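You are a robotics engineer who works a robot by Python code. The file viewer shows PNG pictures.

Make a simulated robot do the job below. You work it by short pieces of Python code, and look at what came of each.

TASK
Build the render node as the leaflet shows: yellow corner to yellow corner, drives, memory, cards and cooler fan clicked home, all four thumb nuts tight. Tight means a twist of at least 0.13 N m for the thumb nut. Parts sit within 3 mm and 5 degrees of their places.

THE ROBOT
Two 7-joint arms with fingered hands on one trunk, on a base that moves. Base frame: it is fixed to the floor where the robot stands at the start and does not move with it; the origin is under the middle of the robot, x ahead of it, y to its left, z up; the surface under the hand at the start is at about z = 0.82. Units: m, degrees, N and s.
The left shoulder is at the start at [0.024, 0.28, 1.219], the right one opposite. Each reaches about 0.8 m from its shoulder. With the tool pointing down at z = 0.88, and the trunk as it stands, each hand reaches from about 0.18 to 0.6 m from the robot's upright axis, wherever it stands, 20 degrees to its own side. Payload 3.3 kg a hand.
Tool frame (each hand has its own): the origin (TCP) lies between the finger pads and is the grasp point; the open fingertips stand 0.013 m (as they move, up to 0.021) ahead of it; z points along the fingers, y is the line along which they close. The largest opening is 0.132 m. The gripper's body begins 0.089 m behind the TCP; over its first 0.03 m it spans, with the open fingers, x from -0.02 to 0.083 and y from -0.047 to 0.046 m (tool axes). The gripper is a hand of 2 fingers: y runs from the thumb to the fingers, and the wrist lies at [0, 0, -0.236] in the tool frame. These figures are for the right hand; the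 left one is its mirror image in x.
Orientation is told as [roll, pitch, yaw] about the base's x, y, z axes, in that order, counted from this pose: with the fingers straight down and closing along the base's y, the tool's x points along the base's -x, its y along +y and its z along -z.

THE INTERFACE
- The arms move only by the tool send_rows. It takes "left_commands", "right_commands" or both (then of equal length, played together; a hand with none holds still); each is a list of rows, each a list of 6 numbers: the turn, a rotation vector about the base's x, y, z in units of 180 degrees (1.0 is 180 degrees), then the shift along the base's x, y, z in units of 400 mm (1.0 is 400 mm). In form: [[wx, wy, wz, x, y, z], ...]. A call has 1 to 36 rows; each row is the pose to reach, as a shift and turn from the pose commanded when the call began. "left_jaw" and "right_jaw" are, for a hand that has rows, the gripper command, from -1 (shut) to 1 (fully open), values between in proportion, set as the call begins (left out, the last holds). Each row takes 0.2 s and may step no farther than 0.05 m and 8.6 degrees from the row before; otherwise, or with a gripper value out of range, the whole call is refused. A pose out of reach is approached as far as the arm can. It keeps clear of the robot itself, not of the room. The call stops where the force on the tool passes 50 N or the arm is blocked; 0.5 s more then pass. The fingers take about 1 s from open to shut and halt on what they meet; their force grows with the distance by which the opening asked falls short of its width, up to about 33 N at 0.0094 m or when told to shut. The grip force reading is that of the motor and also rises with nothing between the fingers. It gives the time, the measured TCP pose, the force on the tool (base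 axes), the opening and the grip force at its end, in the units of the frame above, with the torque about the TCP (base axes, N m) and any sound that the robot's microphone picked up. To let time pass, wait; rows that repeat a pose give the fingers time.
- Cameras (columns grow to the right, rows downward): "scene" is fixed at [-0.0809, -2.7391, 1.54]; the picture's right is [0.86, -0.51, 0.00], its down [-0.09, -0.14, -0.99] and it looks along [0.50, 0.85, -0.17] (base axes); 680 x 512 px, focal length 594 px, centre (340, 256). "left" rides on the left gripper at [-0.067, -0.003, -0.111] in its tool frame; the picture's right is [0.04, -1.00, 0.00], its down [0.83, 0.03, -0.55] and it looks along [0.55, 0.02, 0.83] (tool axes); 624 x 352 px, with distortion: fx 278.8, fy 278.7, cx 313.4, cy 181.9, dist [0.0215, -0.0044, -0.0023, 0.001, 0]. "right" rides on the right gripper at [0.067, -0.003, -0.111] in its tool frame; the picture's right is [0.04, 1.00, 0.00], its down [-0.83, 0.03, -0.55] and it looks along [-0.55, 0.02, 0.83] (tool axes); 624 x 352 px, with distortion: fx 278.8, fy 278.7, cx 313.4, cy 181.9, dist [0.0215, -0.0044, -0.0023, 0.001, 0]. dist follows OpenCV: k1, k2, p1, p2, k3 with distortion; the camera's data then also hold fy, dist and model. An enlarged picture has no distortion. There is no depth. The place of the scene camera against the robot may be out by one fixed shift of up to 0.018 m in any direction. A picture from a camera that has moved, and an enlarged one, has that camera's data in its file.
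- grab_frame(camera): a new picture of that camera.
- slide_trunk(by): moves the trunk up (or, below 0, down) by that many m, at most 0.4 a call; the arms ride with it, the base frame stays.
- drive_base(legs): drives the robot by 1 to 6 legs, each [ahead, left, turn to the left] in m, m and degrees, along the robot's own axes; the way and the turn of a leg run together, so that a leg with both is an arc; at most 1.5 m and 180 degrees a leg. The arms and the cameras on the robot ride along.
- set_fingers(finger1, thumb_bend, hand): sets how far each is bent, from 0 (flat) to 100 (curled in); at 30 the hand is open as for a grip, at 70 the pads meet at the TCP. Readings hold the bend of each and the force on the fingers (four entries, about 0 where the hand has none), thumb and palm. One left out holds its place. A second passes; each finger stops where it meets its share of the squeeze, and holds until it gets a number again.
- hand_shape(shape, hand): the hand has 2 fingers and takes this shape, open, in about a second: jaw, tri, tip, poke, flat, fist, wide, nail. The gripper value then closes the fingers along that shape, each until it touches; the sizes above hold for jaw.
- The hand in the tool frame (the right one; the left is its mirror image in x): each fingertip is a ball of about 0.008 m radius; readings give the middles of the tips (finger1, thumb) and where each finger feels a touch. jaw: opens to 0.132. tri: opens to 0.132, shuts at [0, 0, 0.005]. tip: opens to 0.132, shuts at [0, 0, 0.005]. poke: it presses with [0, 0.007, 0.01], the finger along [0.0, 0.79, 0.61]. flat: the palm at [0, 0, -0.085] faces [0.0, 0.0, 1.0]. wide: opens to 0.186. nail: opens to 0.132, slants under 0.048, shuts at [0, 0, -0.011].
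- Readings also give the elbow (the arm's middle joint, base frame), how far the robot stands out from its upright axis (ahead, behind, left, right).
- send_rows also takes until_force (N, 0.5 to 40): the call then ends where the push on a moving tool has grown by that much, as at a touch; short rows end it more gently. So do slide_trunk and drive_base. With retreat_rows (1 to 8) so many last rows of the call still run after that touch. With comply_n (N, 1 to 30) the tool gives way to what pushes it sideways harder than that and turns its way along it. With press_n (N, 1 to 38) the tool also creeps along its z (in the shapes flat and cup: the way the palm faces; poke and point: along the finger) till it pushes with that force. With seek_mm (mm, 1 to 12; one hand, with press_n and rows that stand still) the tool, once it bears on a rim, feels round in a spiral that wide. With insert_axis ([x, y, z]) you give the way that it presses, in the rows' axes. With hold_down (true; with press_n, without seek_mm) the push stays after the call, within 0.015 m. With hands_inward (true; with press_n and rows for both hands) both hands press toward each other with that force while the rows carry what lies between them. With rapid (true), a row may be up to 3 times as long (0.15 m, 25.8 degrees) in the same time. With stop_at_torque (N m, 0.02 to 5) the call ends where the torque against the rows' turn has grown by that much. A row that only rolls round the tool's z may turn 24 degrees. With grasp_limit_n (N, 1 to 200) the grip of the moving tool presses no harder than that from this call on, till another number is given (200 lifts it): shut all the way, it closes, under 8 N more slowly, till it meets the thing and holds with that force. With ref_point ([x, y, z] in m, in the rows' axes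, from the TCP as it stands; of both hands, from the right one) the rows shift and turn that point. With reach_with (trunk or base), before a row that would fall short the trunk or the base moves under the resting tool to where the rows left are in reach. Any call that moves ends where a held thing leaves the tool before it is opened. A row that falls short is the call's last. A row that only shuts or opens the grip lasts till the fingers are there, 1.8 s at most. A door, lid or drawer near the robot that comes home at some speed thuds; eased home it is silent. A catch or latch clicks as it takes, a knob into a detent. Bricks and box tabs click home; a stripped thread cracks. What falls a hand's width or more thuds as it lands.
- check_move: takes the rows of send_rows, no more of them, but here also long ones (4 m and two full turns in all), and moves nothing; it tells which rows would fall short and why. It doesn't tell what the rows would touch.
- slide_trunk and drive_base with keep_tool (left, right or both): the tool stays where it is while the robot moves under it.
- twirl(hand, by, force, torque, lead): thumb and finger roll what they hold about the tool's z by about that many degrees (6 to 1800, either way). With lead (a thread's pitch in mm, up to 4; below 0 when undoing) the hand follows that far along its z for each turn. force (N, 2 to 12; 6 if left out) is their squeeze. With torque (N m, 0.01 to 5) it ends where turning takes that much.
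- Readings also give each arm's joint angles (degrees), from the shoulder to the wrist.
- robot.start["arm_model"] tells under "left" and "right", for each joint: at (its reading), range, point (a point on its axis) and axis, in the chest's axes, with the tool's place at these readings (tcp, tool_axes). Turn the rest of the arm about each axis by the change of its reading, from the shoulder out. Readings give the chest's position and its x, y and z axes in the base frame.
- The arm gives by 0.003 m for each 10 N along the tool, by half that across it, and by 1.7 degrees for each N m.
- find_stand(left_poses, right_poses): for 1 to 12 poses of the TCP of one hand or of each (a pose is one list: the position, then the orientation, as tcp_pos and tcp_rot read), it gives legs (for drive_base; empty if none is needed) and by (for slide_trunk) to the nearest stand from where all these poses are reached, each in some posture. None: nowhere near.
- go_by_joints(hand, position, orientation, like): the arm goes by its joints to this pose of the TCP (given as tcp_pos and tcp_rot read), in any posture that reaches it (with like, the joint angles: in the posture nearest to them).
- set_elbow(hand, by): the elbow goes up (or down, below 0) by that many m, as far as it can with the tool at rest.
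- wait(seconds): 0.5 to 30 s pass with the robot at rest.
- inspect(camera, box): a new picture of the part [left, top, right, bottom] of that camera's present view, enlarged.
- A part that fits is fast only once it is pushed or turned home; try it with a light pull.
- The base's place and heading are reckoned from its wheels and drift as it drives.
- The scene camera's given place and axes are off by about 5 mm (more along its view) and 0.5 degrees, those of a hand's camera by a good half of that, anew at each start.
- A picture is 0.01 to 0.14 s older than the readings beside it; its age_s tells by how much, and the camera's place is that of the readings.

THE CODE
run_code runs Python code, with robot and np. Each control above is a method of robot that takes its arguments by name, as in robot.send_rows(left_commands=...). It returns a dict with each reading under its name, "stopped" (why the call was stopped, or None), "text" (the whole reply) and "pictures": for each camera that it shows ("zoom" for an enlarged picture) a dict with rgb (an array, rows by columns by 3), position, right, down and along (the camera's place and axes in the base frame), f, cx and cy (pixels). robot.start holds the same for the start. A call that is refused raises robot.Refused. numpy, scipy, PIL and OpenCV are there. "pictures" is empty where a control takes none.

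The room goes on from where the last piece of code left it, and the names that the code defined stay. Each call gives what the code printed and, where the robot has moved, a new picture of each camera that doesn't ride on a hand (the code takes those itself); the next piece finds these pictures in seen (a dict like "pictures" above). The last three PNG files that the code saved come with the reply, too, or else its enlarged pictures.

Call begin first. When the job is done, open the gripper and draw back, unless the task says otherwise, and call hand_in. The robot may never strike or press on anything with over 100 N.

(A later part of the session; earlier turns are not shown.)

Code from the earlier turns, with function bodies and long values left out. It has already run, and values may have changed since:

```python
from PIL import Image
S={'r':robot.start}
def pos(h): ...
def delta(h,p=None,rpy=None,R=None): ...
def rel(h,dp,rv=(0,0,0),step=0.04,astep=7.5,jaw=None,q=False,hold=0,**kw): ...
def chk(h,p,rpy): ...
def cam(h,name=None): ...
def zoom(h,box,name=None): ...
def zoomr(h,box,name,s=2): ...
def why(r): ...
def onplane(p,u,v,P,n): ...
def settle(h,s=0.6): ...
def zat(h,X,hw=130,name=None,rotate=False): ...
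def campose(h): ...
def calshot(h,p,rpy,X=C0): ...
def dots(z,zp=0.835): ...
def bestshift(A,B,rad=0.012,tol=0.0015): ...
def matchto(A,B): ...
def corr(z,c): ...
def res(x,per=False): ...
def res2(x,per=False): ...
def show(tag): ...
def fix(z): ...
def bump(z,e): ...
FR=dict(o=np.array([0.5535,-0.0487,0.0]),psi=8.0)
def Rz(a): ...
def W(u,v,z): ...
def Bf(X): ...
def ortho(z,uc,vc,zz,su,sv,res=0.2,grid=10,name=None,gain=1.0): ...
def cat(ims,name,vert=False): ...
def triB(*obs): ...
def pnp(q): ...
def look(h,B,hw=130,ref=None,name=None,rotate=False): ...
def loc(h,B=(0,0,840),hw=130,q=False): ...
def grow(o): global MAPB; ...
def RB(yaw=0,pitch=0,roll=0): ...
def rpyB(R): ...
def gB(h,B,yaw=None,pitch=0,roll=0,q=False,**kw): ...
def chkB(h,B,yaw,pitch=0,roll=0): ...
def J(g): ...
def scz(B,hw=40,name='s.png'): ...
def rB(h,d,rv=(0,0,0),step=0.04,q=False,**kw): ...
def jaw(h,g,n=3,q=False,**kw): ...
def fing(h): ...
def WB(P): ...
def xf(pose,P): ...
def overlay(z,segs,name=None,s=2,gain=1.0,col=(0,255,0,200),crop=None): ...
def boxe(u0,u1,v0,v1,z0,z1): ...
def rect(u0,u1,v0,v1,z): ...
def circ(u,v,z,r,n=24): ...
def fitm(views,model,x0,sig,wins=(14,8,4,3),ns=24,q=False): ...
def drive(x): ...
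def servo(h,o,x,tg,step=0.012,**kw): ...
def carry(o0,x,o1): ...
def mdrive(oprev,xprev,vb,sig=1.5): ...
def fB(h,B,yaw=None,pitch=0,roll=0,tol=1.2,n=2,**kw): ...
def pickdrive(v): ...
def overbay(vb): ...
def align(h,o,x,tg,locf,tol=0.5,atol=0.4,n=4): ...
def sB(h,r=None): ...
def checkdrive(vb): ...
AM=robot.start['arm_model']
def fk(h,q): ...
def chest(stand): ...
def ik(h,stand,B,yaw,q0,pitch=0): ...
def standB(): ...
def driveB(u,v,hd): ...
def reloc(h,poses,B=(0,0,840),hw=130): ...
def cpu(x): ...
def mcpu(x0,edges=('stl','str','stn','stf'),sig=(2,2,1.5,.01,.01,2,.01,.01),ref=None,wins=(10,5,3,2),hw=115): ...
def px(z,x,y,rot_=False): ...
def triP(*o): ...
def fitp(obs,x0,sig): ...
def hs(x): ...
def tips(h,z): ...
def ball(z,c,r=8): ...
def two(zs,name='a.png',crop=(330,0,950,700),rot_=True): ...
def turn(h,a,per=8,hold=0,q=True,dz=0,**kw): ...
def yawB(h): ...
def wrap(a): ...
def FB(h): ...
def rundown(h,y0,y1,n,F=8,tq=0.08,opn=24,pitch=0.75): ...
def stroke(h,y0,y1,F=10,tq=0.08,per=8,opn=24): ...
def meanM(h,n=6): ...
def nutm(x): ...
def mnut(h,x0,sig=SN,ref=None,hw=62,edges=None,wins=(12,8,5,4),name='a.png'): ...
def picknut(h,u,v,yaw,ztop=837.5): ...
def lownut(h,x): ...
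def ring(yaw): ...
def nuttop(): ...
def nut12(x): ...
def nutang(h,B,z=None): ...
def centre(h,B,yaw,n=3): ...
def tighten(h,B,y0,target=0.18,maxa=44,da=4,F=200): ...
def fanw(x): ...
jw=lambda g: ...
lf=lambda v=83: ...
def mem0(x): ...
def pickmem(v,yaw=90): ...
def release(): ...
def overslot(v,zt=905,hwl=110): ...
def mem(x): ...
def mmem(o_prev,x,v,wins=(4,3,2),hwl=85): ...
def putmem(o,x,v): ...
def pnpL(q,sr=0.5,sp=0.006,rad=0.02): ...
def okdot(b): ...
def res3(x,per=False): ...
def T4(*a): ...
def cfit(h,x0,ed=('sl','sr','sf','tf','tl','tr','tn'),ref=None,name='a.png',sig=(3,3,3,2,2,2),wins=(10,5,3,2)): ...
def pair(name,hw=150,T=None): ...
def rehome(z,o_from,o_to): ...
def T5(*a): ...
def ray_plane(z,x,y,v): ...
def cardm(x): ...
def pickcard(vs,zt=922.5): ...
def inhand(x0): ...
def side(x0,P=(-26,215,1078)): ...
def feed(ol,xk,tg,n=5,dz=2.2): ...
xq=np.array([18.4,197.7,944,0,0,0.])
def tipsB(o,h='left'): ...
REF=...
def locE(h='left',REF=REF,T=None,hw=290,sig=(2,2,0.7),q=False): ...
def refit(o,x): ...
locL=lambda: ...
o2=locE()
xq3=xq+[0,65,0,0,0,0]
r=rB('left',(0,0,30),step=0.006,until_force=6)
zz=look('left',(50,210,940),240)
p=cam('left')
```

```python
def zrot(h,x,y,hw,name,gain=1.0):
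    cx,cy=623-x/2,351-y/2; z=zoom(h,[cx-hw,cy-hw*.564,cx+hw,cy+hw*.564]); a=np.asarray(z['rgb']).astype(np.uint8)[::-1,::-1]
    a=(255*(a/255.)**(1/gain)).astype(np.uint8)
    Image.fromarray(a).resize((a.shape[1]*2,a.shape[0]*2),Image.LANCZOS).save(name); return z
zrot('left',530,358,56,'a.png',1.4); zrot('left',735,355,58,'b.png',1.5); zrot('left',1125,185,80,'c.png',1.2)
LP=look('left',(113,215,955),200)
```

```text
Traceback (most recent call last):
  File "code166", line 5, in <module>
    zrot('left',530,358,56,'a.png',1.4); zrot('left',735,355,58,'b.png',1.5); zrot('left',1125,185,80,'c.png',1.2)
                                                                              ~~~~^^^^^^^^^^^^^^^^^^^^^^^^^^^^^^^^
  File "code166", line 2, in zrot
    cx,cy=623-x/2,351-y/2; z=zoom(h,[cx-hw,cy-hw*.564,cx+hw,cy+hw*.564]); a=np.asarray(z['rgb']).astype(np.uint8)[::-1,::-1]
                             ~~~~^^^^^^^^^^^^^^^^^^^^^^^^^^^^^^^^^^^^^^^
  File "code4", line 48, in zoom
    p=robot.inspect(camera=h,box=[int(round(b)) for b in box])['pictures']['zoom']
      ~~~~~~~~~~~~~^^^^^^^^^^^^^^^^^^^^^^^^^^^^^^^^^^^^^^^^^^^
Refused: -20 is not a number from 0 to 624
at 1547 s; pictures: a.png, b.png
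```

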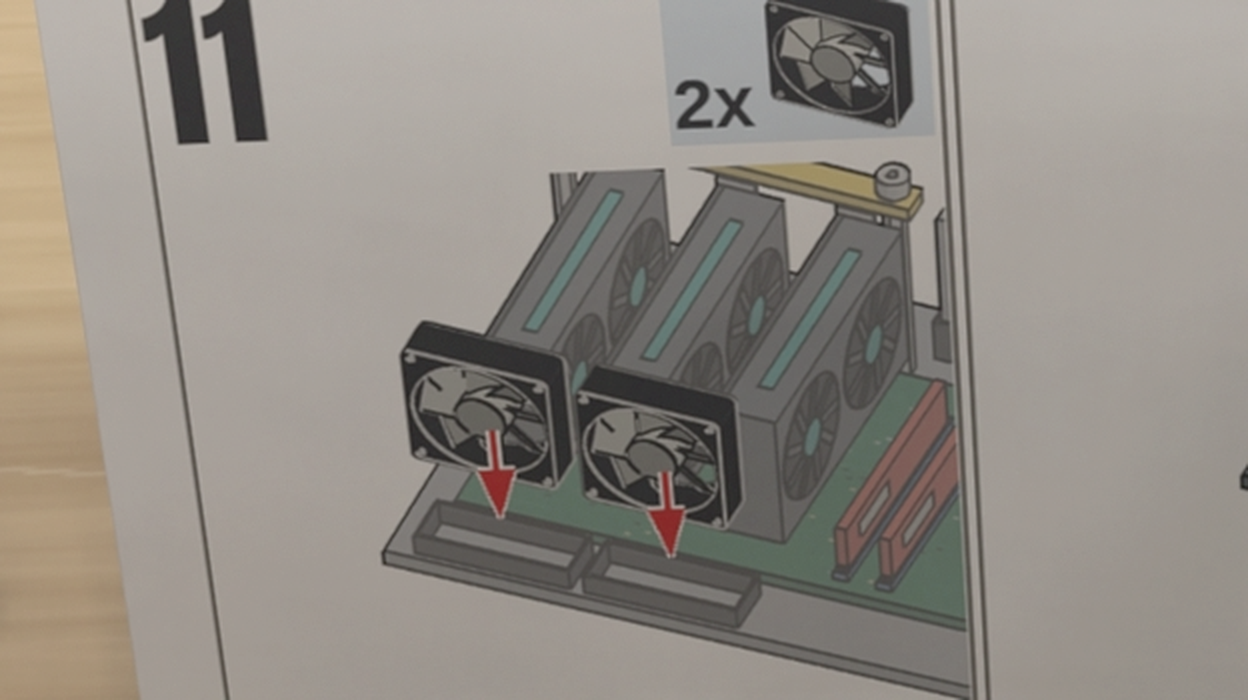

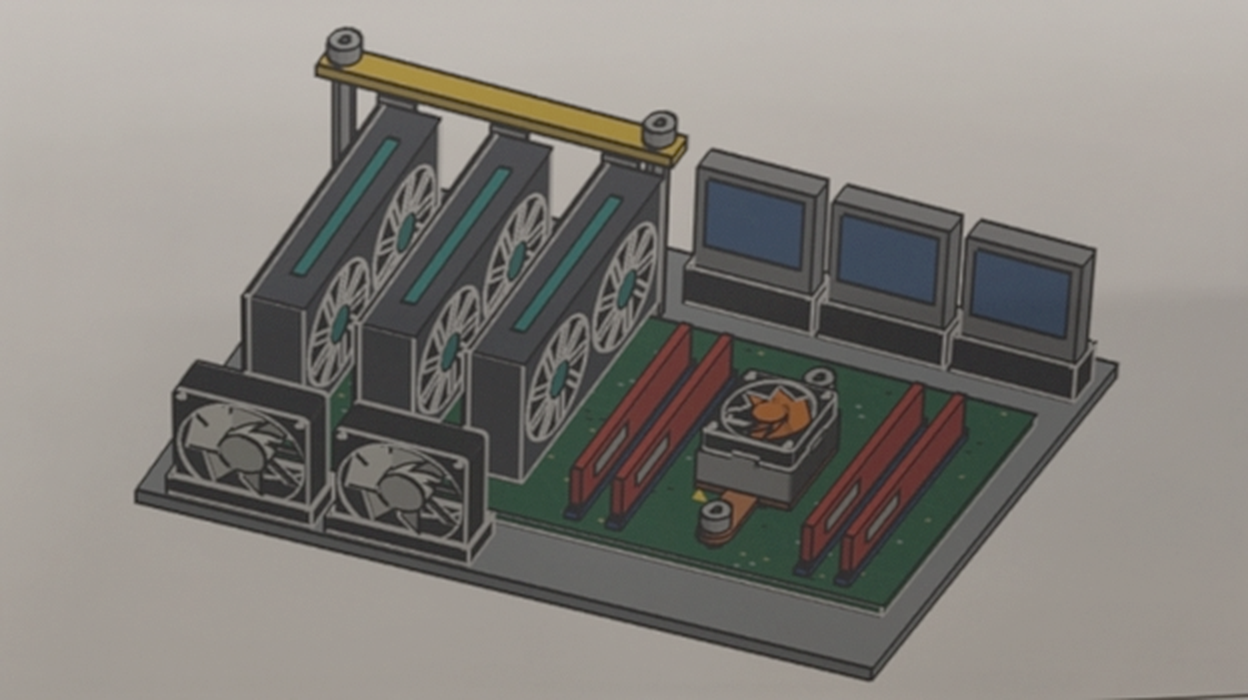

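```python
CARD=[np.array([18.5,v,943.9,0,0,0]) for v in (132.7,197.6,262.4)]
def mkREF(ks=(0,1,2),u0=-20):
    R={}
    for k in ks:
        c=CARD[k]
        R['l%d'%k]=xf(c,[(u0,3.9,0),(61,3.9,0)]); R['r%d'%k]=xf(c,[(u0,-3.9,0),(61,-3.9,0)]); R['f%d'%k]=xf(c,[(61,-3.9,0),(61,3.9,0)])
    return R
PV=[]
for P,yaw,T in [((70,215,1000),180,(100,215,950)),((105,290,1000),100,(100,200,950)),((100,190,1000),240,(105,260,950)),((105,350,1000),100,(100,260,950))]:
    r=gB('left',P,yaw); settle('left')
    o=locE('left',mkREF(),T,230); PV.append(o)
ims=[]
for o in PV: ims.append(cat([ortho(o,113,v,949,36,36,0.12,5) for v in (305.8,125.5)]))
cat(ims[:2],'a.png'); cat(ims[2:],'b.png')
overlay(PV[1],list(mkREF().values()),'c.png')
```

```text
left t 1548.4 B [ 69.5 214.9 999.8] rpy [  0.1   0.  179.9] F [-0.7  0.4 -0.3] M [ 0.01 -0.01  0.03] gap 0.1322 grip 0.2 
locE [-1.12  0.85 -0.2 ] [  69.57  213.82 1000.63] [   0.05   -0.05 -179.99]
left t 1552.3 B [102.1 291.3 998.5] rpy [  0.1  -0.1 100.2] F [ 0.3 -0.1  0.9] M [ 0.    0.03 -0.01] gap 0.1322 grip 0.1 
locE [0.27 0.23 0.27] [102.51 291.8  999.38] [  0.02  -0.12 100.28]
left t 1556.5 B [  99.2  219.9 1001. ] rpy [   0.4    0.5 -160.5] F [-0.3 -0.9 -0.5] M [ 0.02  0.04 -0.01] gap 0.1322 grip 0.0 ['left hand out of reach, approached as far as the arm can: row 14 (row 14: joint 3 at its end (1 is at the shoulder); short by 0.003 m and 4.0 degrees)']
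locE [-0.06  0.08  0.49] [  98.41  218.56 1000.74] [   0.31    0.47 -160.53]
left t 1561.0 B [103.8 348.7 999.2] rpy [ 0.2  0.1 99.9] F [ 0.3  0.2 -0.4] M [0.   0.02 0.02] gap 0.1322 grip 0.2 
locE [0.68 0.16 0.  ] [104.78 349.02 999.06] [ 0.14  0.07 99.94]
Traceback (most recent call last):
  File "code167", line 13, in <module>
    for o in PV: ims.append(cat([ortho(o,113,v,949,36,36,0.12,5) for v in (305.8,125.5)]))
                            ~~~^^^^^^^^^^^^^^^^^^^^^^^^^^^^^^^^^^^^^^^^^^^^^^^^^^^^^^^^^^
TypeError: cat() missing 1 required positional argument: 'name'
at 1562 s; pictures: scene, 2124_zoom.png, 2127_zoom.png, 2130_zoom.png
```

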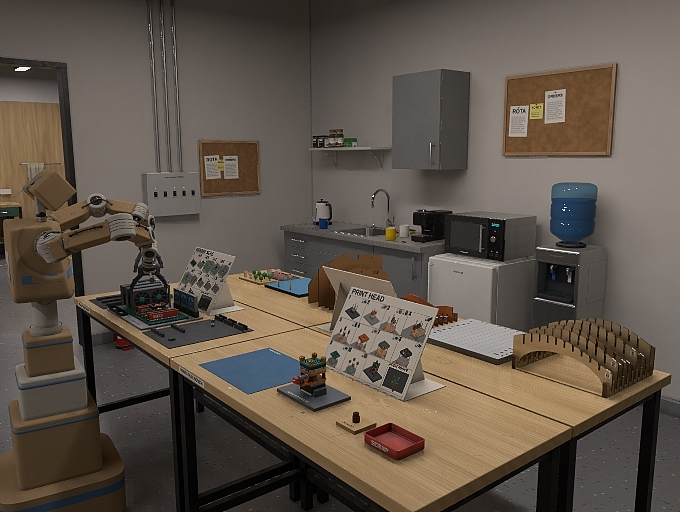

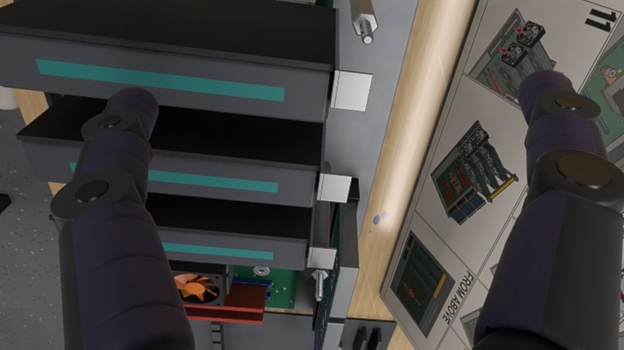

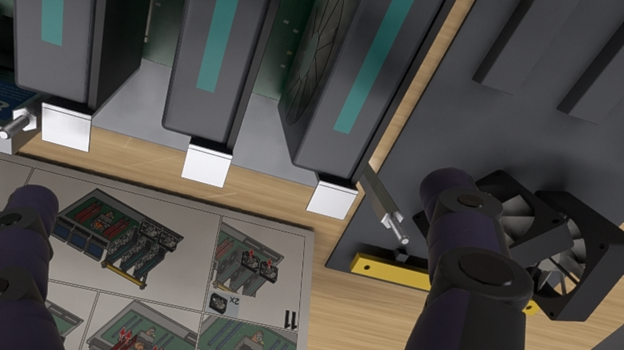

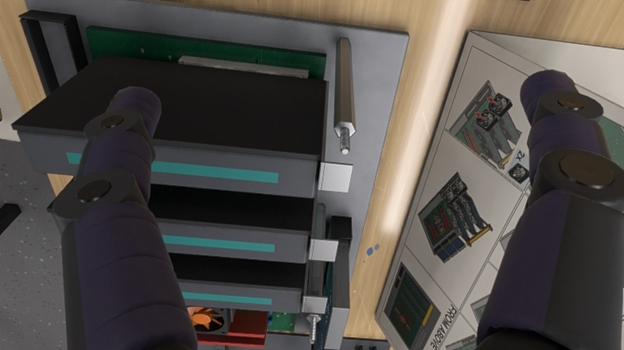

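```python
cat([ortho(o,113,305.8,949,36,36,0.1,5) for o in PV],'a.png'); cat([ortho(o,113,125.5,949,36,36,0.1,5) for o in PV],'b.png')
cat([ortho(o,113,v,967,26,26,0.14,5) for v in (305.8,125.5) for o in PV],'c.png')
```

```text
at 1562 s; pictures: a.png, b.png, c.png
```

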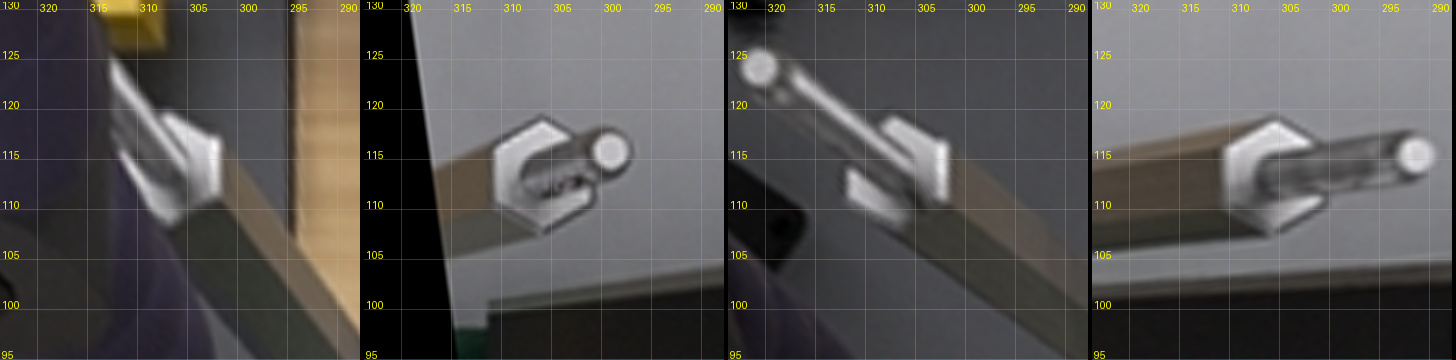

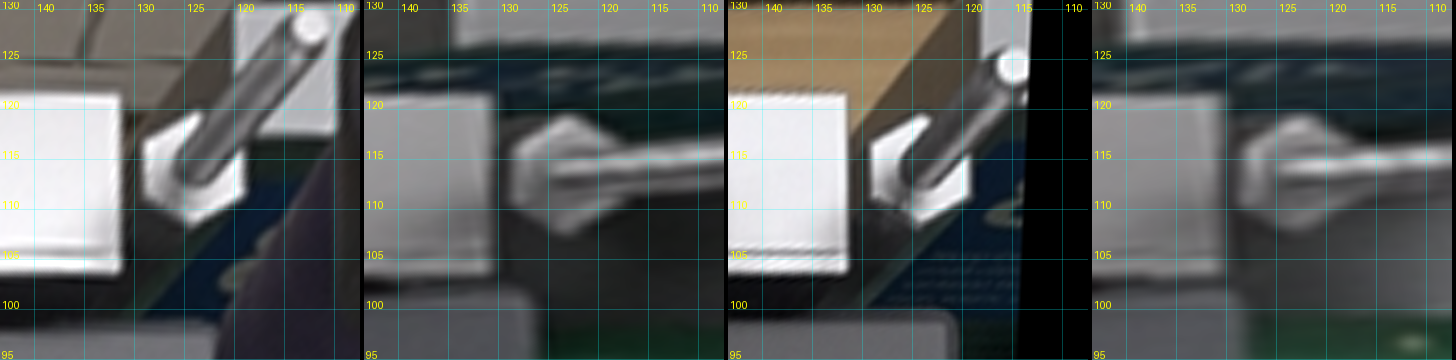

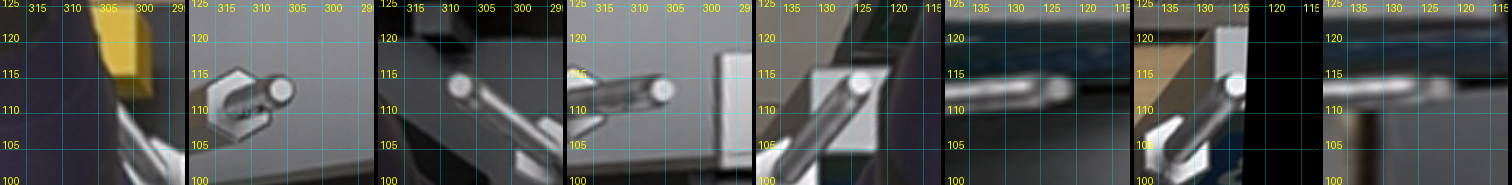

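```python
POST=np.array([[113.3,124.6],[113.2,306.1]]); ZSH=949.9; ZTIP=967.8
gB('left',(-20,420,1100),130,q=True); gB('right',(-90,-90,1090),20,q=True)
print(standB())
for st_ in [(-365,200,-20),(-370,220,-15),(-380,200,-10),(-370,230,-25)]:
    print(st_)
    for B_,y_ in [((238,470,838),90),((238,470,1000),90),((113,215,955),90),((113,215,1000),90),((155,436,890),140),((160,511,890),200),((-103,165,900),90),((-103,255,900),90)]:
        try: 
            o_=ik('left',st_,B_,y_); print('  ',B_,y_,o_)
        except Exception as e: print(e); break
```

```text
[-437.6104  146.1388   -6.6533]
(-365, 200, -20)
ik() missing 1 required positional argument: 'q0'
(-370, 220, -15)
ik() missing 1 required positional argument: 'q0'
(-380, 200, -10)
ik() missing 1 required positional argument: 'q0'
(-370, 230, -25)
ik() missing 1 required positional argument: 'q0'
at 1566 s; pictures: scene
```

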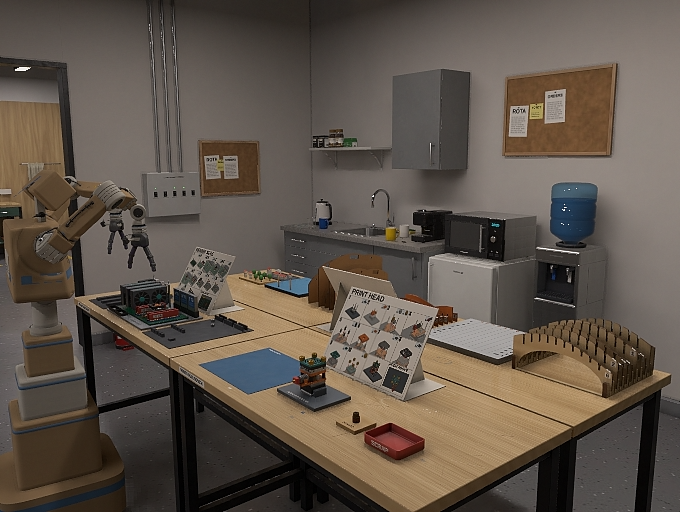

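```python
q0=np.array(S['r']['left_joint angles']); print(q0, np.array(AM['left']['range']).tolist())
for st_ in [(-365,200,-20),(-370,220,-15),(-380,200,-10),(-370,230,-25),(-370,270,-25)]:
    out=[]
    for B_,y_ in [((238,470,838),90),((238,470,1000),90),((113,215,955),90),((113,215,1000),90),((155,436,890),140),((160,511,890),200),((-103,165,900),90),((-103,255,900),90)]:
        q_,e_,m_=ik('left',st_,B_,y_,q0); out.append('%.1f/%.0f'%(e_,m_))
    print(st_,out)
```

```text
[ 144.9   33.3 -130.9  100.3  -77.2   40.4   12.1] [[-66.0, 170.0], [-23.0, 147.0], [-147.0, 147.0], [2.0, 144.0], [-84.0, 84.0], [-115.0, 115.0], [-172.0, 172.0]]
Traceback (most recent call last):
  File "code170", line 5, in <module>
    q_,e_,m_=ik('left',st_,B_,y_,q0); out.append('%.1f/%.0f'%(e_,m_))
             ~~^^^^^^^^^^^^^^^^^^^^^
  File "code46", line 14, in ik
    c,Rc=chest(stand); p=Rc.T@(W(*B)-c); R=Rc.T@RB(yaw,pitch); rg=np.array(AM[h]['range']); mid=rg.mean(1); hw=(rg[:,1]-rg[:,0])/2
         ~~~~~^^^^^^^
  File "code46", line 12, in chest
    u,v,hd,dz=stand; R=Rz(FR['psi']+hd); return W(u,v,1218.3+dz)+R@np.array([0.0088,0,0]),R@Rot.from_euler('y',1.35,degrees=True).as_matrix()
    ^^^^^^^^^
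ValueError: not enough values to unpack (expected 4, got 3)
at 1566 s; pictures: none, as the robot has not moved
```

```python
for st_ in [(-365,200,-20,0),(-370,220,-15,0),(-380,200,-10,0),(-370,230,-25,0),(-370,270,-25,0),(-370,230,-20,-50),(-370,230,-20,-100)]:
    out=[]
    for B_,y_ in [((238,470,838),90),((238,470,1000),90),((113,215,955),90),((113,215,1000),90),((155,436,890),140),((160,511,890),200),((-103,165,900),90),((-103,255,900),90)]:
        q_,e_,m_=ik('left',st_,B_,y_,q0); out.append('%.1f/%.0f'%(e_,m_))
    print(st_,out)
```

```text
(-365, 200, -20, 0) ['0.0/20', '0.0/7', '0.0/22', '0.0/20', '0.0/18', '0.0/15', '0.0/18', '0.0/7']
(-370, 220, -15, 0) ['0.1/3', '0.1/-6', '0.0/20', '0.0/19', '0.0/20', '0.0/18', '0.0/12', '0.0/18']
(-380, 200, -10, 0) ['1.1/-30', '0.1/-26', '0.0/14', '0.0/13', '0.0/19', '0.0/18', '0.0/12', '0.0/21']
(-370, 230, -25, 0) ['0.0/21', '0.0/7', '0.0/21', '0.0/20', '0.0/17', '0.0/14', '0.0/18', '0.0/9']
(-370, 270, -25, 0) ['0.0/21', '0.0/8', '0.0/21', '0.0/19', '0.0/19', '0.0/16', '0.0/13', '0.0/18']
(-370, 230, -20, -50) ['0.0/16', '0.1/-3', '0.0/19', '0.0/17', '0.0/16', '0.0/12', '0.0/16', '0.0/12']
(-370, 230, -20, -100) ['0.0/12', '0.1/-21', '0.0/17', '0.0/13', '0.0/13', '0.0/8', '0.0/18', '0.0/11']
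at 1566 s; pictures: none, as the robot has not moved
```

```python
driveB(-368,220,-23); print(Bf(pos('left')),Bf(pos('right')), yawB('left'),yawB('right'))
p=cam('left','a.png')
```

```text
stand [-364.6  221.8  -23.4] None
[ 110.4573  365.8184 1098.5   ] [-101.957  -106.6353 1089.8   ] 113.44674589131472 3.8467458913147077
at 1568 s; pictures: scene, a.png
```

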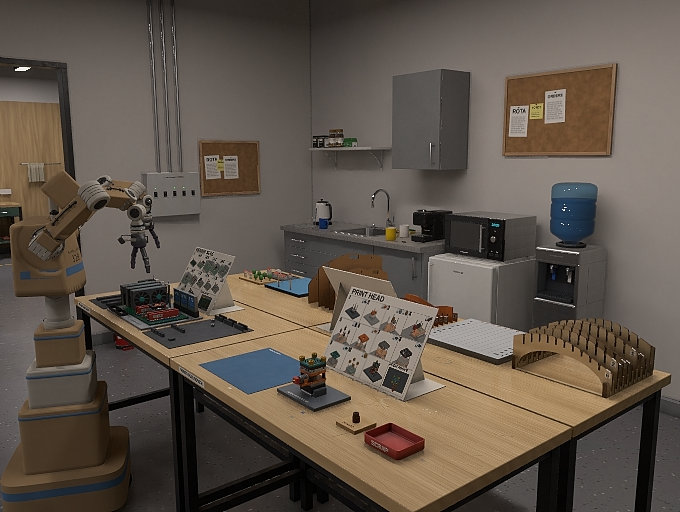

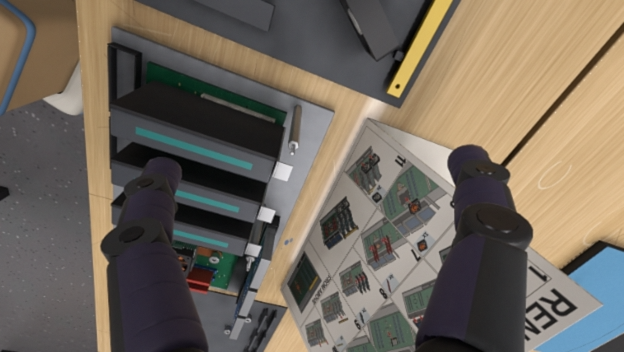

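```python
def fullREF():
    R=mkREF(u0=-59)
    for k in range(3): R['n%d'%k]=xf(CARD[k],[(-59,-3.9,0),(-59,3.9,0)])
    return R
def relocE(h,poses,T=(20,200,944),hw=220):
    D=[]; RF=fullREF(); c=np.array([19,198,944.])
    for P,yaw in poses:
        gB(h,P,yaw,q=True); settle(h); z=look(h,T,hw)
        md=lambda y:{k:(np.array(v)-c)@Rz(y[3]).T+c+y[:3] for k,v in RF.items()}
        y=fitm([(z,list(RF))],md,[0,0,0,0],[5,5,0.7,1],wins=(7,5,3,2),q=True); D.append(y); print(y.round(2))
    overlay(z,list(md(y).values()),'r.png')
    y=np.mean(D,0); cw=W(*(c+y[:3])); FR['psi']+=float(y[3]); o=cw-Rz(FR['psi'])@c/1000; FR['o']=np.array([o[0],o[1],0]); print(FR)
relocE('left',[((-10,230,1030),180),((20,290,1030),120),((0,200,1020),170)])
gB('left',(120,420,1050),150,q=True)
BV=[]
for P,yaw,T,nm in [((165,470,980),150,(210,470,840),'a.png'),((225,500,980),90,(200,470,840),'b.png')]:
    gB('left',P,yaw); settle('left'); BV.append(look('left',T,220,name=nm,rotate=True))
```

```text
[ 0.89 -0.52  0.16 -0.  ]
[-0.23 -0.86 -0.14 -0.06]
[-0.03 -0.72 -0.1   0.07]
{'o': array([ 0.5572, -0.0464,  0.    ]), 'psi': 7.954805513687242}
left t 1580.1 B [164.6 471.5 978.5] rpy [ -0.2   0.  150. ] F [ 0.7 -0.1  0.4] M [0.04 0.   0.02] gap 0.1322 grip 0.0 
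left t 1582.9 B [223.2 501.7 982.7] rpy [ 0.1 -0.3 89.6] F [0.  0.  0.7] M [ 0.01 -0.    0.  ] gap 0.1322 grip 0.1
at 1584 s; pictures: scene, r.png, a.png, b.png
```

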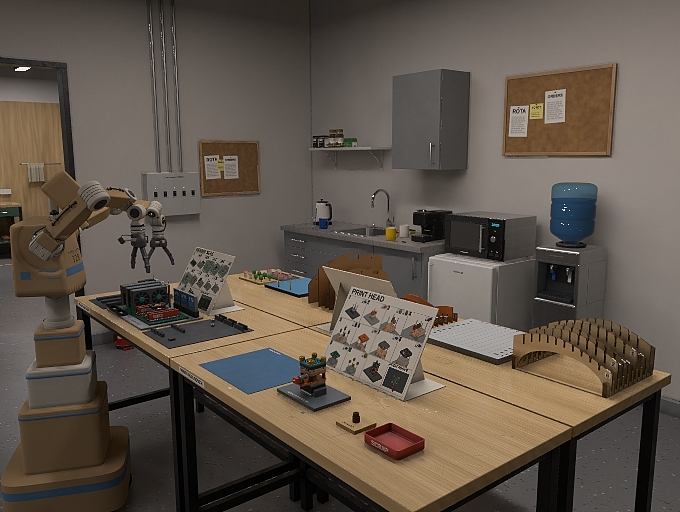

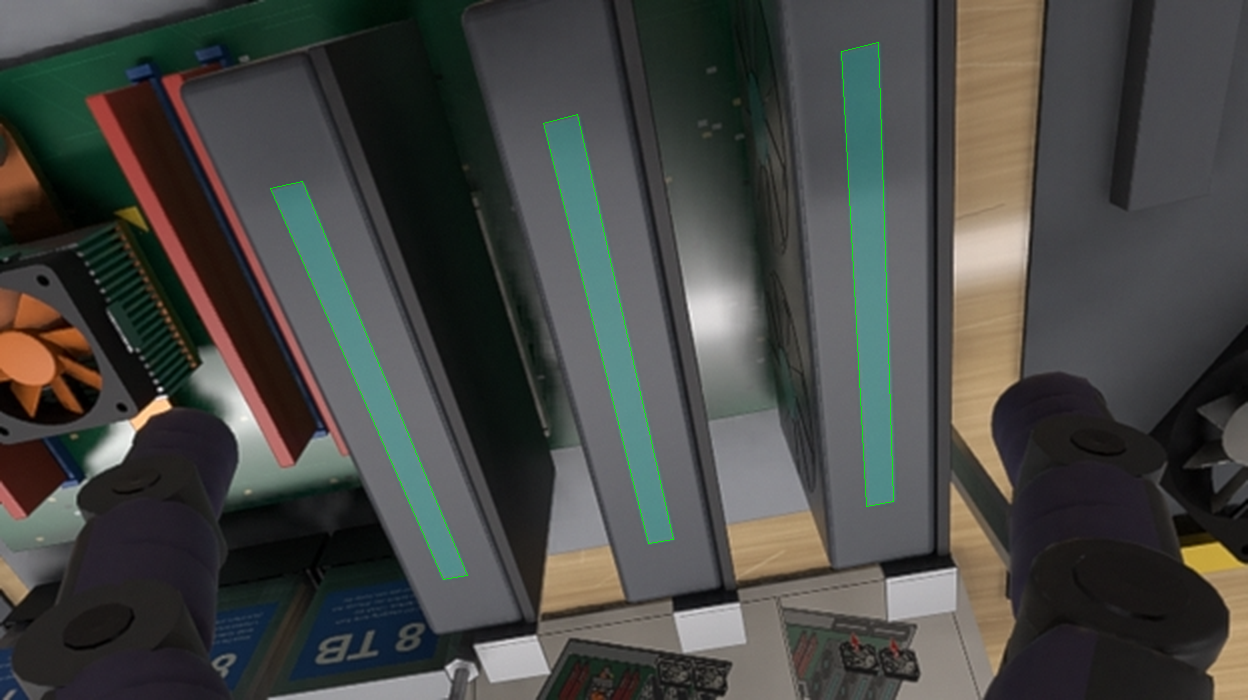

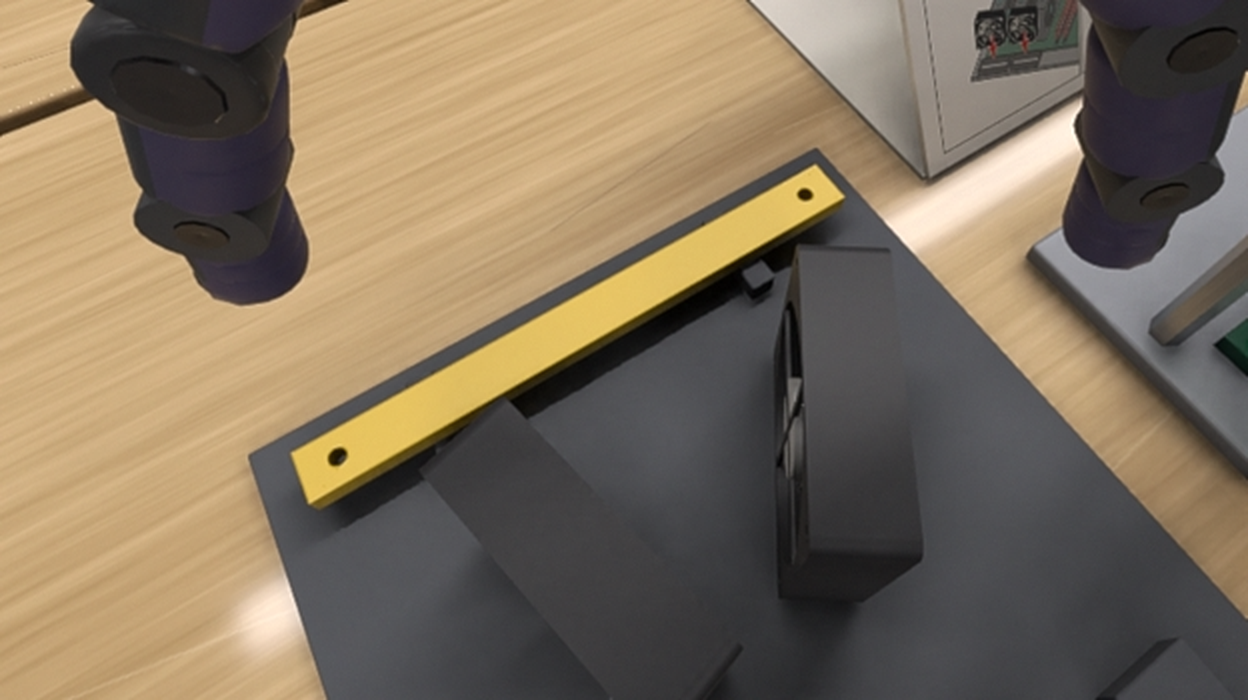

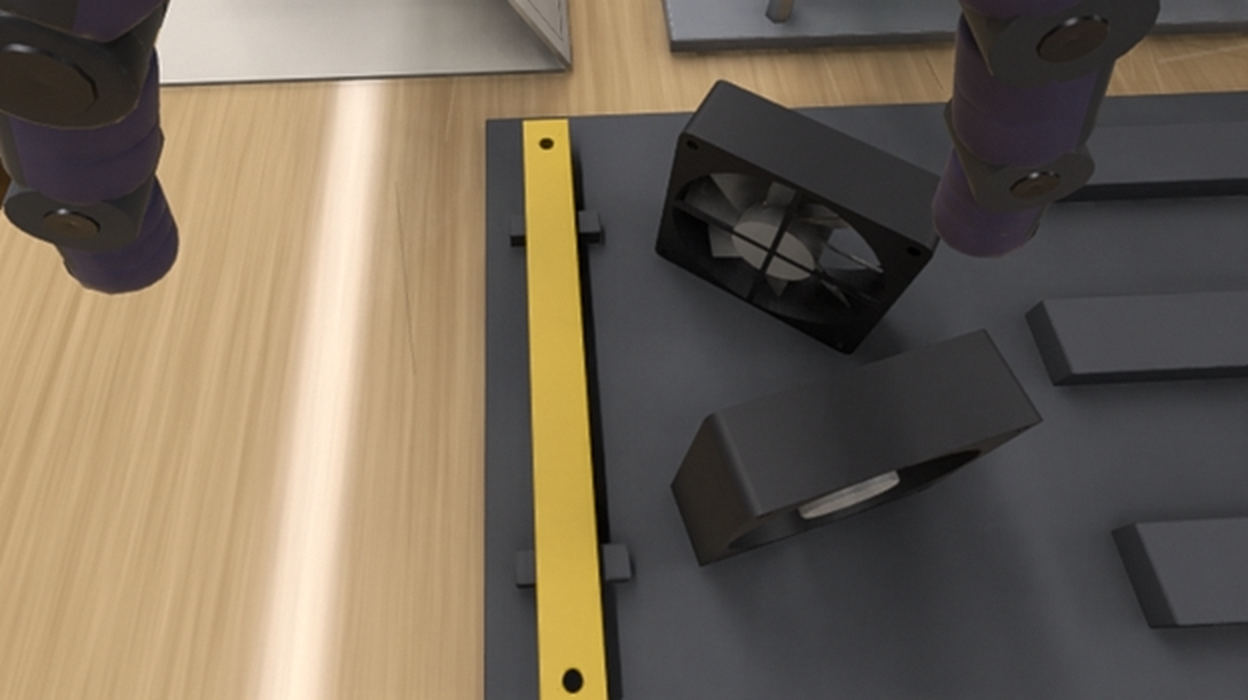

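```python
def T6(*a): return triP(*[px(BV[k],x,y,True) for k,x,y in a])
print('hole R',T6((0,805,194.5),(1,546,143.5)),'hole L',T6((0,338,456.5),(1,572.5,680)))
print('RF',T6((0,816,165),(1,523,121)),'RN',T6((0,844,194),(1,568,120)))
print('fanA far-left',T6((0,799,247),(1,680,133)),'far-right',T6((0,890,249),(1,722,80)),'near-left',T6((0,808,555),(1,936,250)))
print('fanB far-left',T6((0,420,468),(1,757,513)),'far-right',T6((0,505,400),(1,715,412)),'near-right',T6((0,741,645),(1,987,330)))
cat([ortho(z,200,472,840,140,230,0.3,10) for z in BV],'a.png'); cat([ortho(z,160,472,904.3,140,200,0.28,10,gain=1.5) for z in BV],'b.png')
```

```text
hole R (array([222.93, 383.77, 841.94]), [0.77, 0.77]) hole L (array([223.01, 564.54, 841.84]), [0.81, 0.81])
RF (array([231.77, 371.72, 841.51]), [0.79, 0.79]) RN (array([213.89, 373.22, 844.04]), [1.48, 1.48])
fanA far-left (array([182.62, 425.01, 900.59]), [0.57, 0.57]) far-right (array([167.37, 406.61, 903.82]), [1.02, 1.02]) near-left (array([118.57, 470.99, 903.97]), [0.36, 0.36])
fanB far-left (array([180.7 , 535.65, 904.98]), [1.03, 1.03]) far-right (array([185.91, 511.98, 902.69]), [0.64, 0.64]) near-right (array([112.04, 493.49, 902.45]), [1.06, 1.06])
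at 1584 s; pictures: a.png, b.png
```

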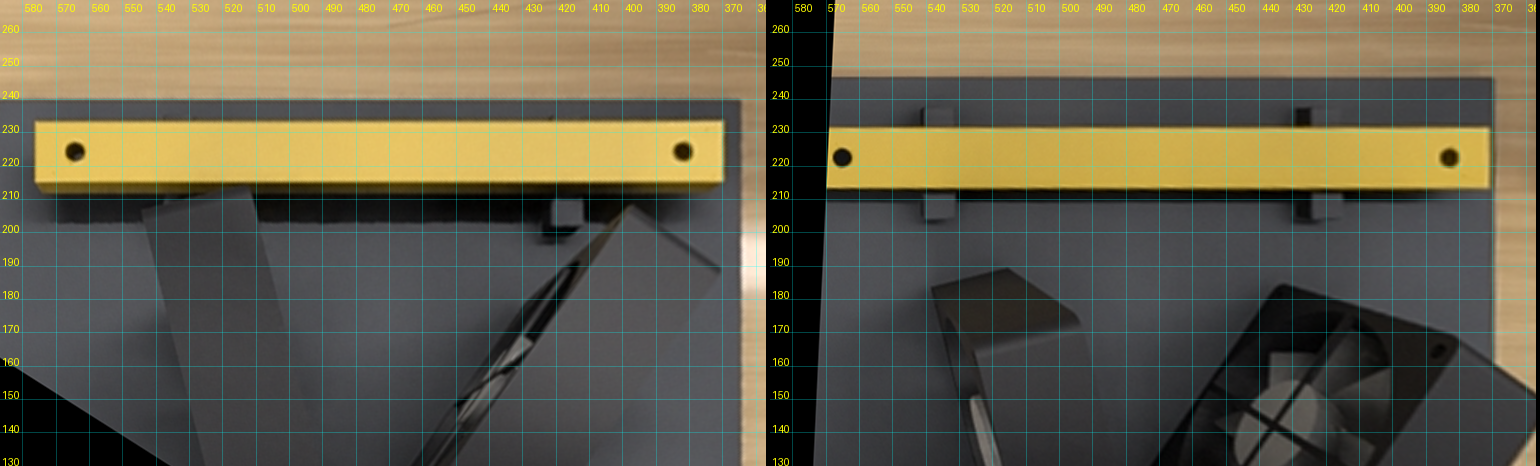

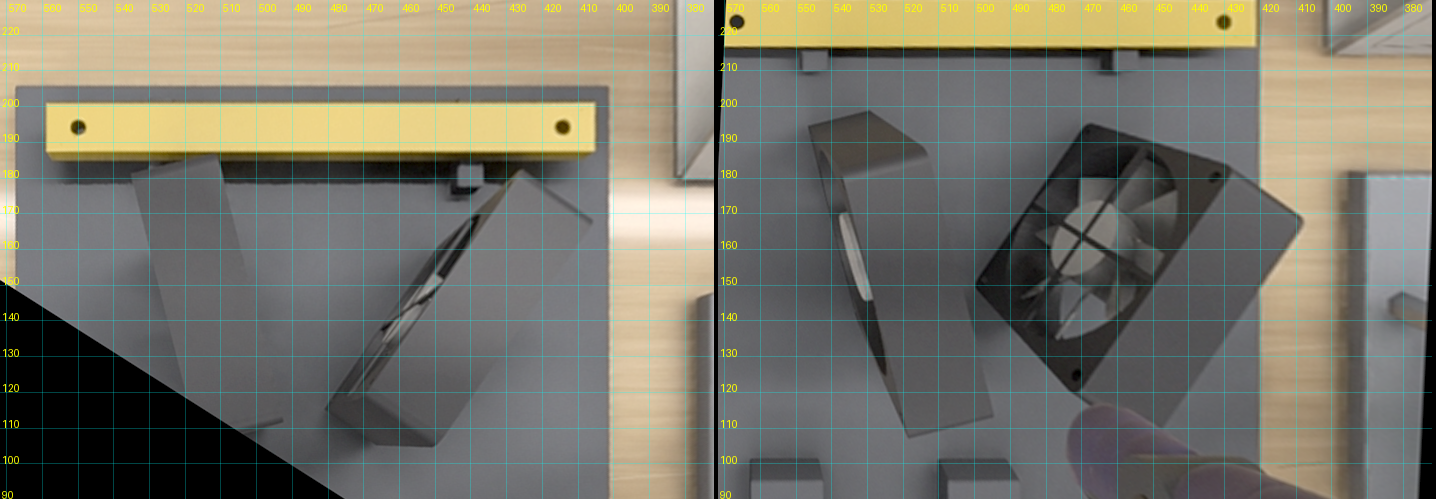

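```python
BE={'n':[(-9,-102.5,0),(-9,102.5,0)],'f':[(9,-102.5,0),(9,102.5,0)],'r':[(-9,-102.5,0),(9,-102.5,0)],'l':[(-9,102.5,0),(9,102.5,0)],
    'n1':[(-9,15,0),(-9,60,0)],'f1':[(9,15,0),(9,60,0)],'n2':[(-9,-100,0),(-9,-20,0)],'f2':[(9,-100,0),(9,-20,0)]}
HR=[];HLf=[]
for nm,vv,L in (('hr',-90.7,HR),('hl',90.7,HLf)):
    for i in range(8):
        a0,a1=np.radians([45*i+10,45*i+35]); BE['%s%d'%(nm,i)]=[(2.9*np.cos(a),vv+2.9*np.sin(a),0) for a in (a0,a1)]; L.append('%s%d'%(nm,i))
def barm(x): return {k:xf(x,v) for k,v in BE.items()}
jaw('left',30,4,q=True); fB('left',(223,474.2,930),90); settle('left')
zb0=look('left',(223,440,842),200)
xb=fitm([(zb0,['n','f','r']+HR),(BV[1],['n','f','r']+HR+HLf),(BV[0],['f','r','l']+HR+HLf)],lambda y:barm([y[0],y[1],y[2],0,0,y[3]]),[223,474.2,842,0],[3,3,3,1],wins=(5,3,2),ns=8,q=True); print(xb.round(2))
xb1=fitm([(zb0,['n','f','r']+HR)],lambda y:barm([y[0],y[1],xb[2],0,0,y[2]]),[223,474.2,0],[3,3,1],wins=(5,3,2),ns=8,q=True); print(xb1.round(2))
overlay(zb0,list(barm([xb1[0],xb1[1],xb[2],0,0,xb1[2]]).values()),'a.png')
```

```text
left t 1587.4 B [222.7 473.7 929.1] rpy [ 0.1  0.2 90.1] F [ 0.6 -0.3  0.6] M [ 0.01 -0.    0.01] gap 0.0294 grip 0.0 
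[223.35 474.16 841.28   0.15]
[223.82 474.4   -0.02]
at 1588 s; pictures: scene, a.png
```

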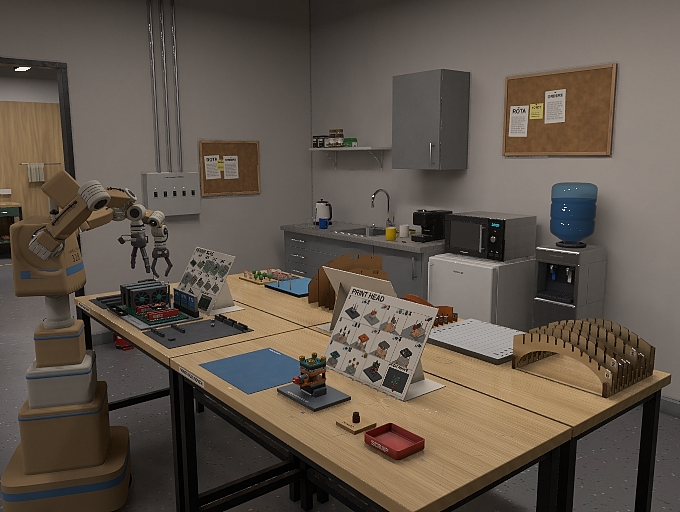

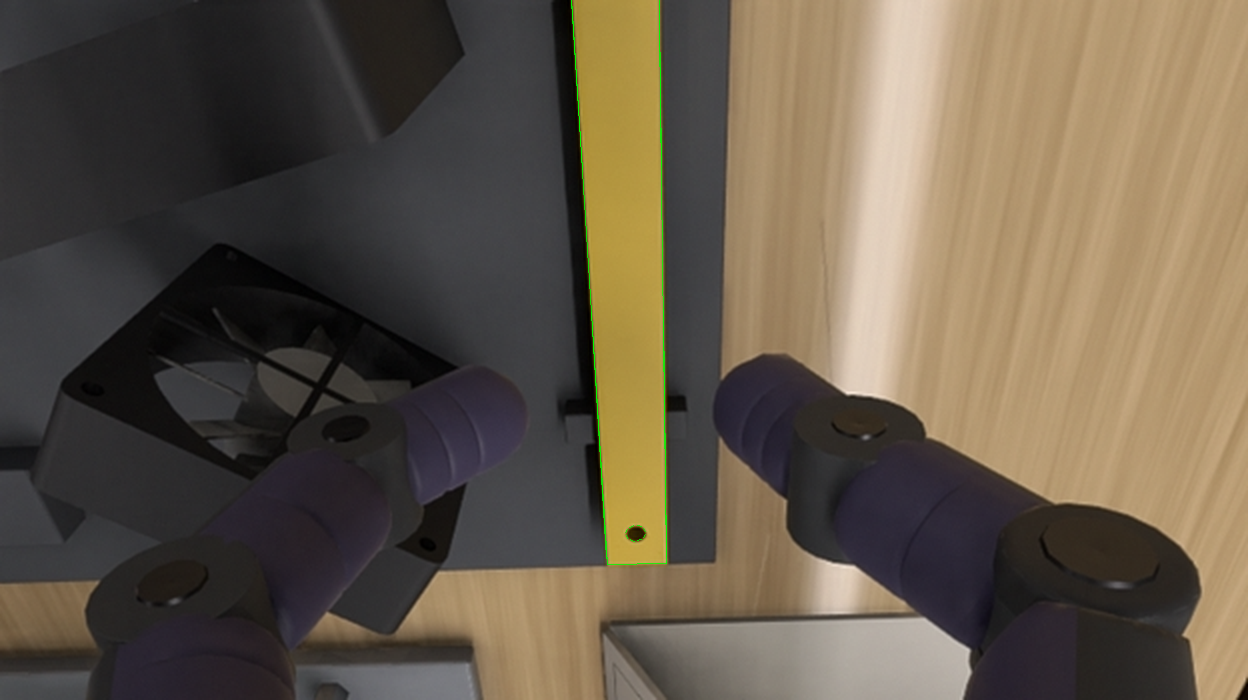

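```python
r=gB('left',(223.3,474.2,860),90,step=0.012,until_force=3)
if not r['stopped']:
    r=gB('left',(223.3,474.2,844),90,step=0.005,until_force=3); 
    if not r['stopped']: fB('left',(223.3,474.2,843),90,tol=0.8)
settle('left'); zb1=look('left',(223,450,842),290)
xb1=fitm([(zb1,['n1','f1','n2','f2','r']+HR)],lambda y:barm([y[0],y[1],y[3],0,0,y[2]]),[223.3,474.2,0,841.5],[3,3,1,1.5],wins=(6,3,2),ns=8,q=True); print(xb1.round(2), Bf(zb1['tcp']).round(2), tipsB(zb1))
overlay(zb1,list(barm([xb1[0],xb1[1],xb1[3],0,0,xb1[2]]).values()),'a.png')
```

```text
left t 1591.1 B [223.4 471.5 860.5] rpy [-0.1 -0.1 89.7] F [-0.5 -0.5  0.5] M [ 0.01 -0.    0.02] gap 0.0294 grip 0.1 
left t 1592.4 B [224.6 474.1 842.6] rpy [ 0.   0.  90.1] F [-0.6  0.2  0.8] M [-0.02 -0.01  0.02] gap 0.0294 grip 0.0 
left t 1592.7 B [223.7 474.  842.8] rpy [-0.1  0.  90.1] F [-0.3 -0.2  0.4] M [ 0.02 -0.    0.  ] gap 0.0294 grip 0.1 
[223.76 473.7   -0.02 841.43] [224.1  473.93 842.83] [[202.2 473.2 837.8]
 [246.7 474.1 838.8]]
at 1593 s; pictures: scene, a.png
```

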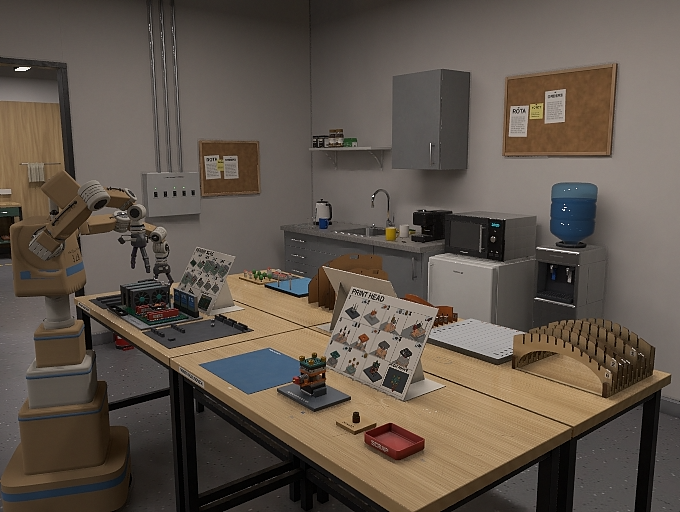

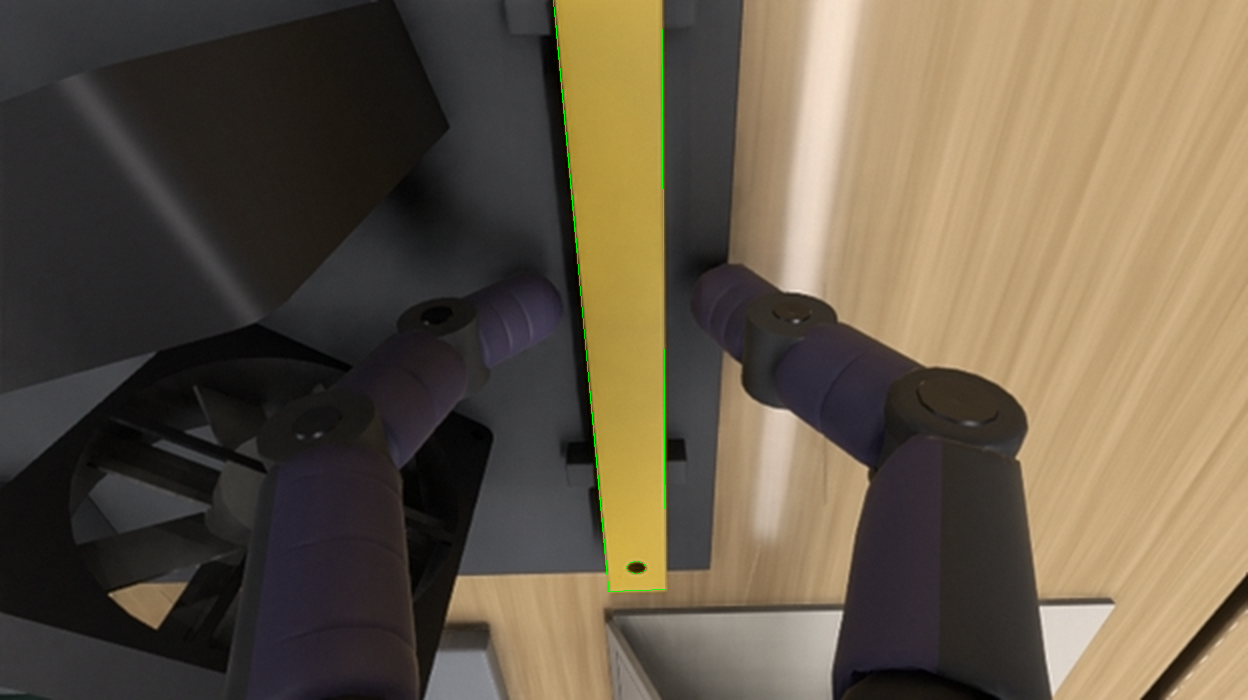

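```python
rB('left',(-0.3,0,-0.6),q=True); jaw('left',0,5,grasp_limit_n=10); fing('left'); settle('left')
def bfit(z,x0,free=(0,1,5),sig=(3,3,1),wins=(6,3,2),ed=None):
    x0=np.array(x0,float)
    def ex(y): x=x0.copy(); x[list(free)]=y; return x
    y=fitm([(z,ed or ['n1','f1','n2','f2','r']+HR)],lambda y:barm(ex(y)),x0[list(free)],sig,wins=wins,ns=8,q=True); return ex(y)
zb2=look('left',(223,450,842),290); xb2=bfit(zb2,[223.7,473.7,841.4,0,0,0]); print(xb2.round(2),Bf(zb2['tcp']).round(2))
r=rB('left',(0,0,14),step=0.004); r=settle('left',1.5); print(r['left_mean force'],r['left_moment'],r['left_finger_gap'])
zb3=look('left',(223,450,856),290); xc=carry(zb2,xb2,zb3); xb3=bfit(zb3,xc,free=(0,3,5),sig=(2,3,1)); print(xc.round(2),xb3.round(2))
overlay(zb3,list(barm(xc).values()),'a.png')
```

```text
left t 1595.6 B [222.1 474.9 842.9] rpy [ 0.   0.  90.1] F [ 0.5 -0.1 -0.2] M [ 0.    0.03 -0.01] gap 0.0147 grip 10.0 
{'left_finger_gap': 0.0147, 'left_bend': [67.0, 65.0], 'left_finger forces': [9.3, 0.1, 0.0, 0.0, 9.2, 0.0], 'left_fingertips': [[0.0, 0.0135, 0.0048], [-0.0002, -0.0152, 0.0034]], 'left_touch': [[0.0005, 0.0091, 0.0051], [-0.0001, -0.0095, 0.0041]]}
[222.5  474.07 841.4    0.     0.     0.01] [222.01 474.87 842.45]
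left t 1597.3 B [224.1 474.7 858.4] rpy [-0.1  0.  90.1] F [-0.4  0.7 -0.6] M [ 0.03 -0.02 -0.01] gap 0.0147 grip 9.3 
[-0.14, 0.05, -0.68] [0.01, -0.01, -0.02] 0.0147
[224.35 474.6  857.11   0.03  -0.11  -0.02] [224.35 474.6  857.11   0.02  -0.11  -0.  ]
at 1599 s; pictures: scene, a.png
```

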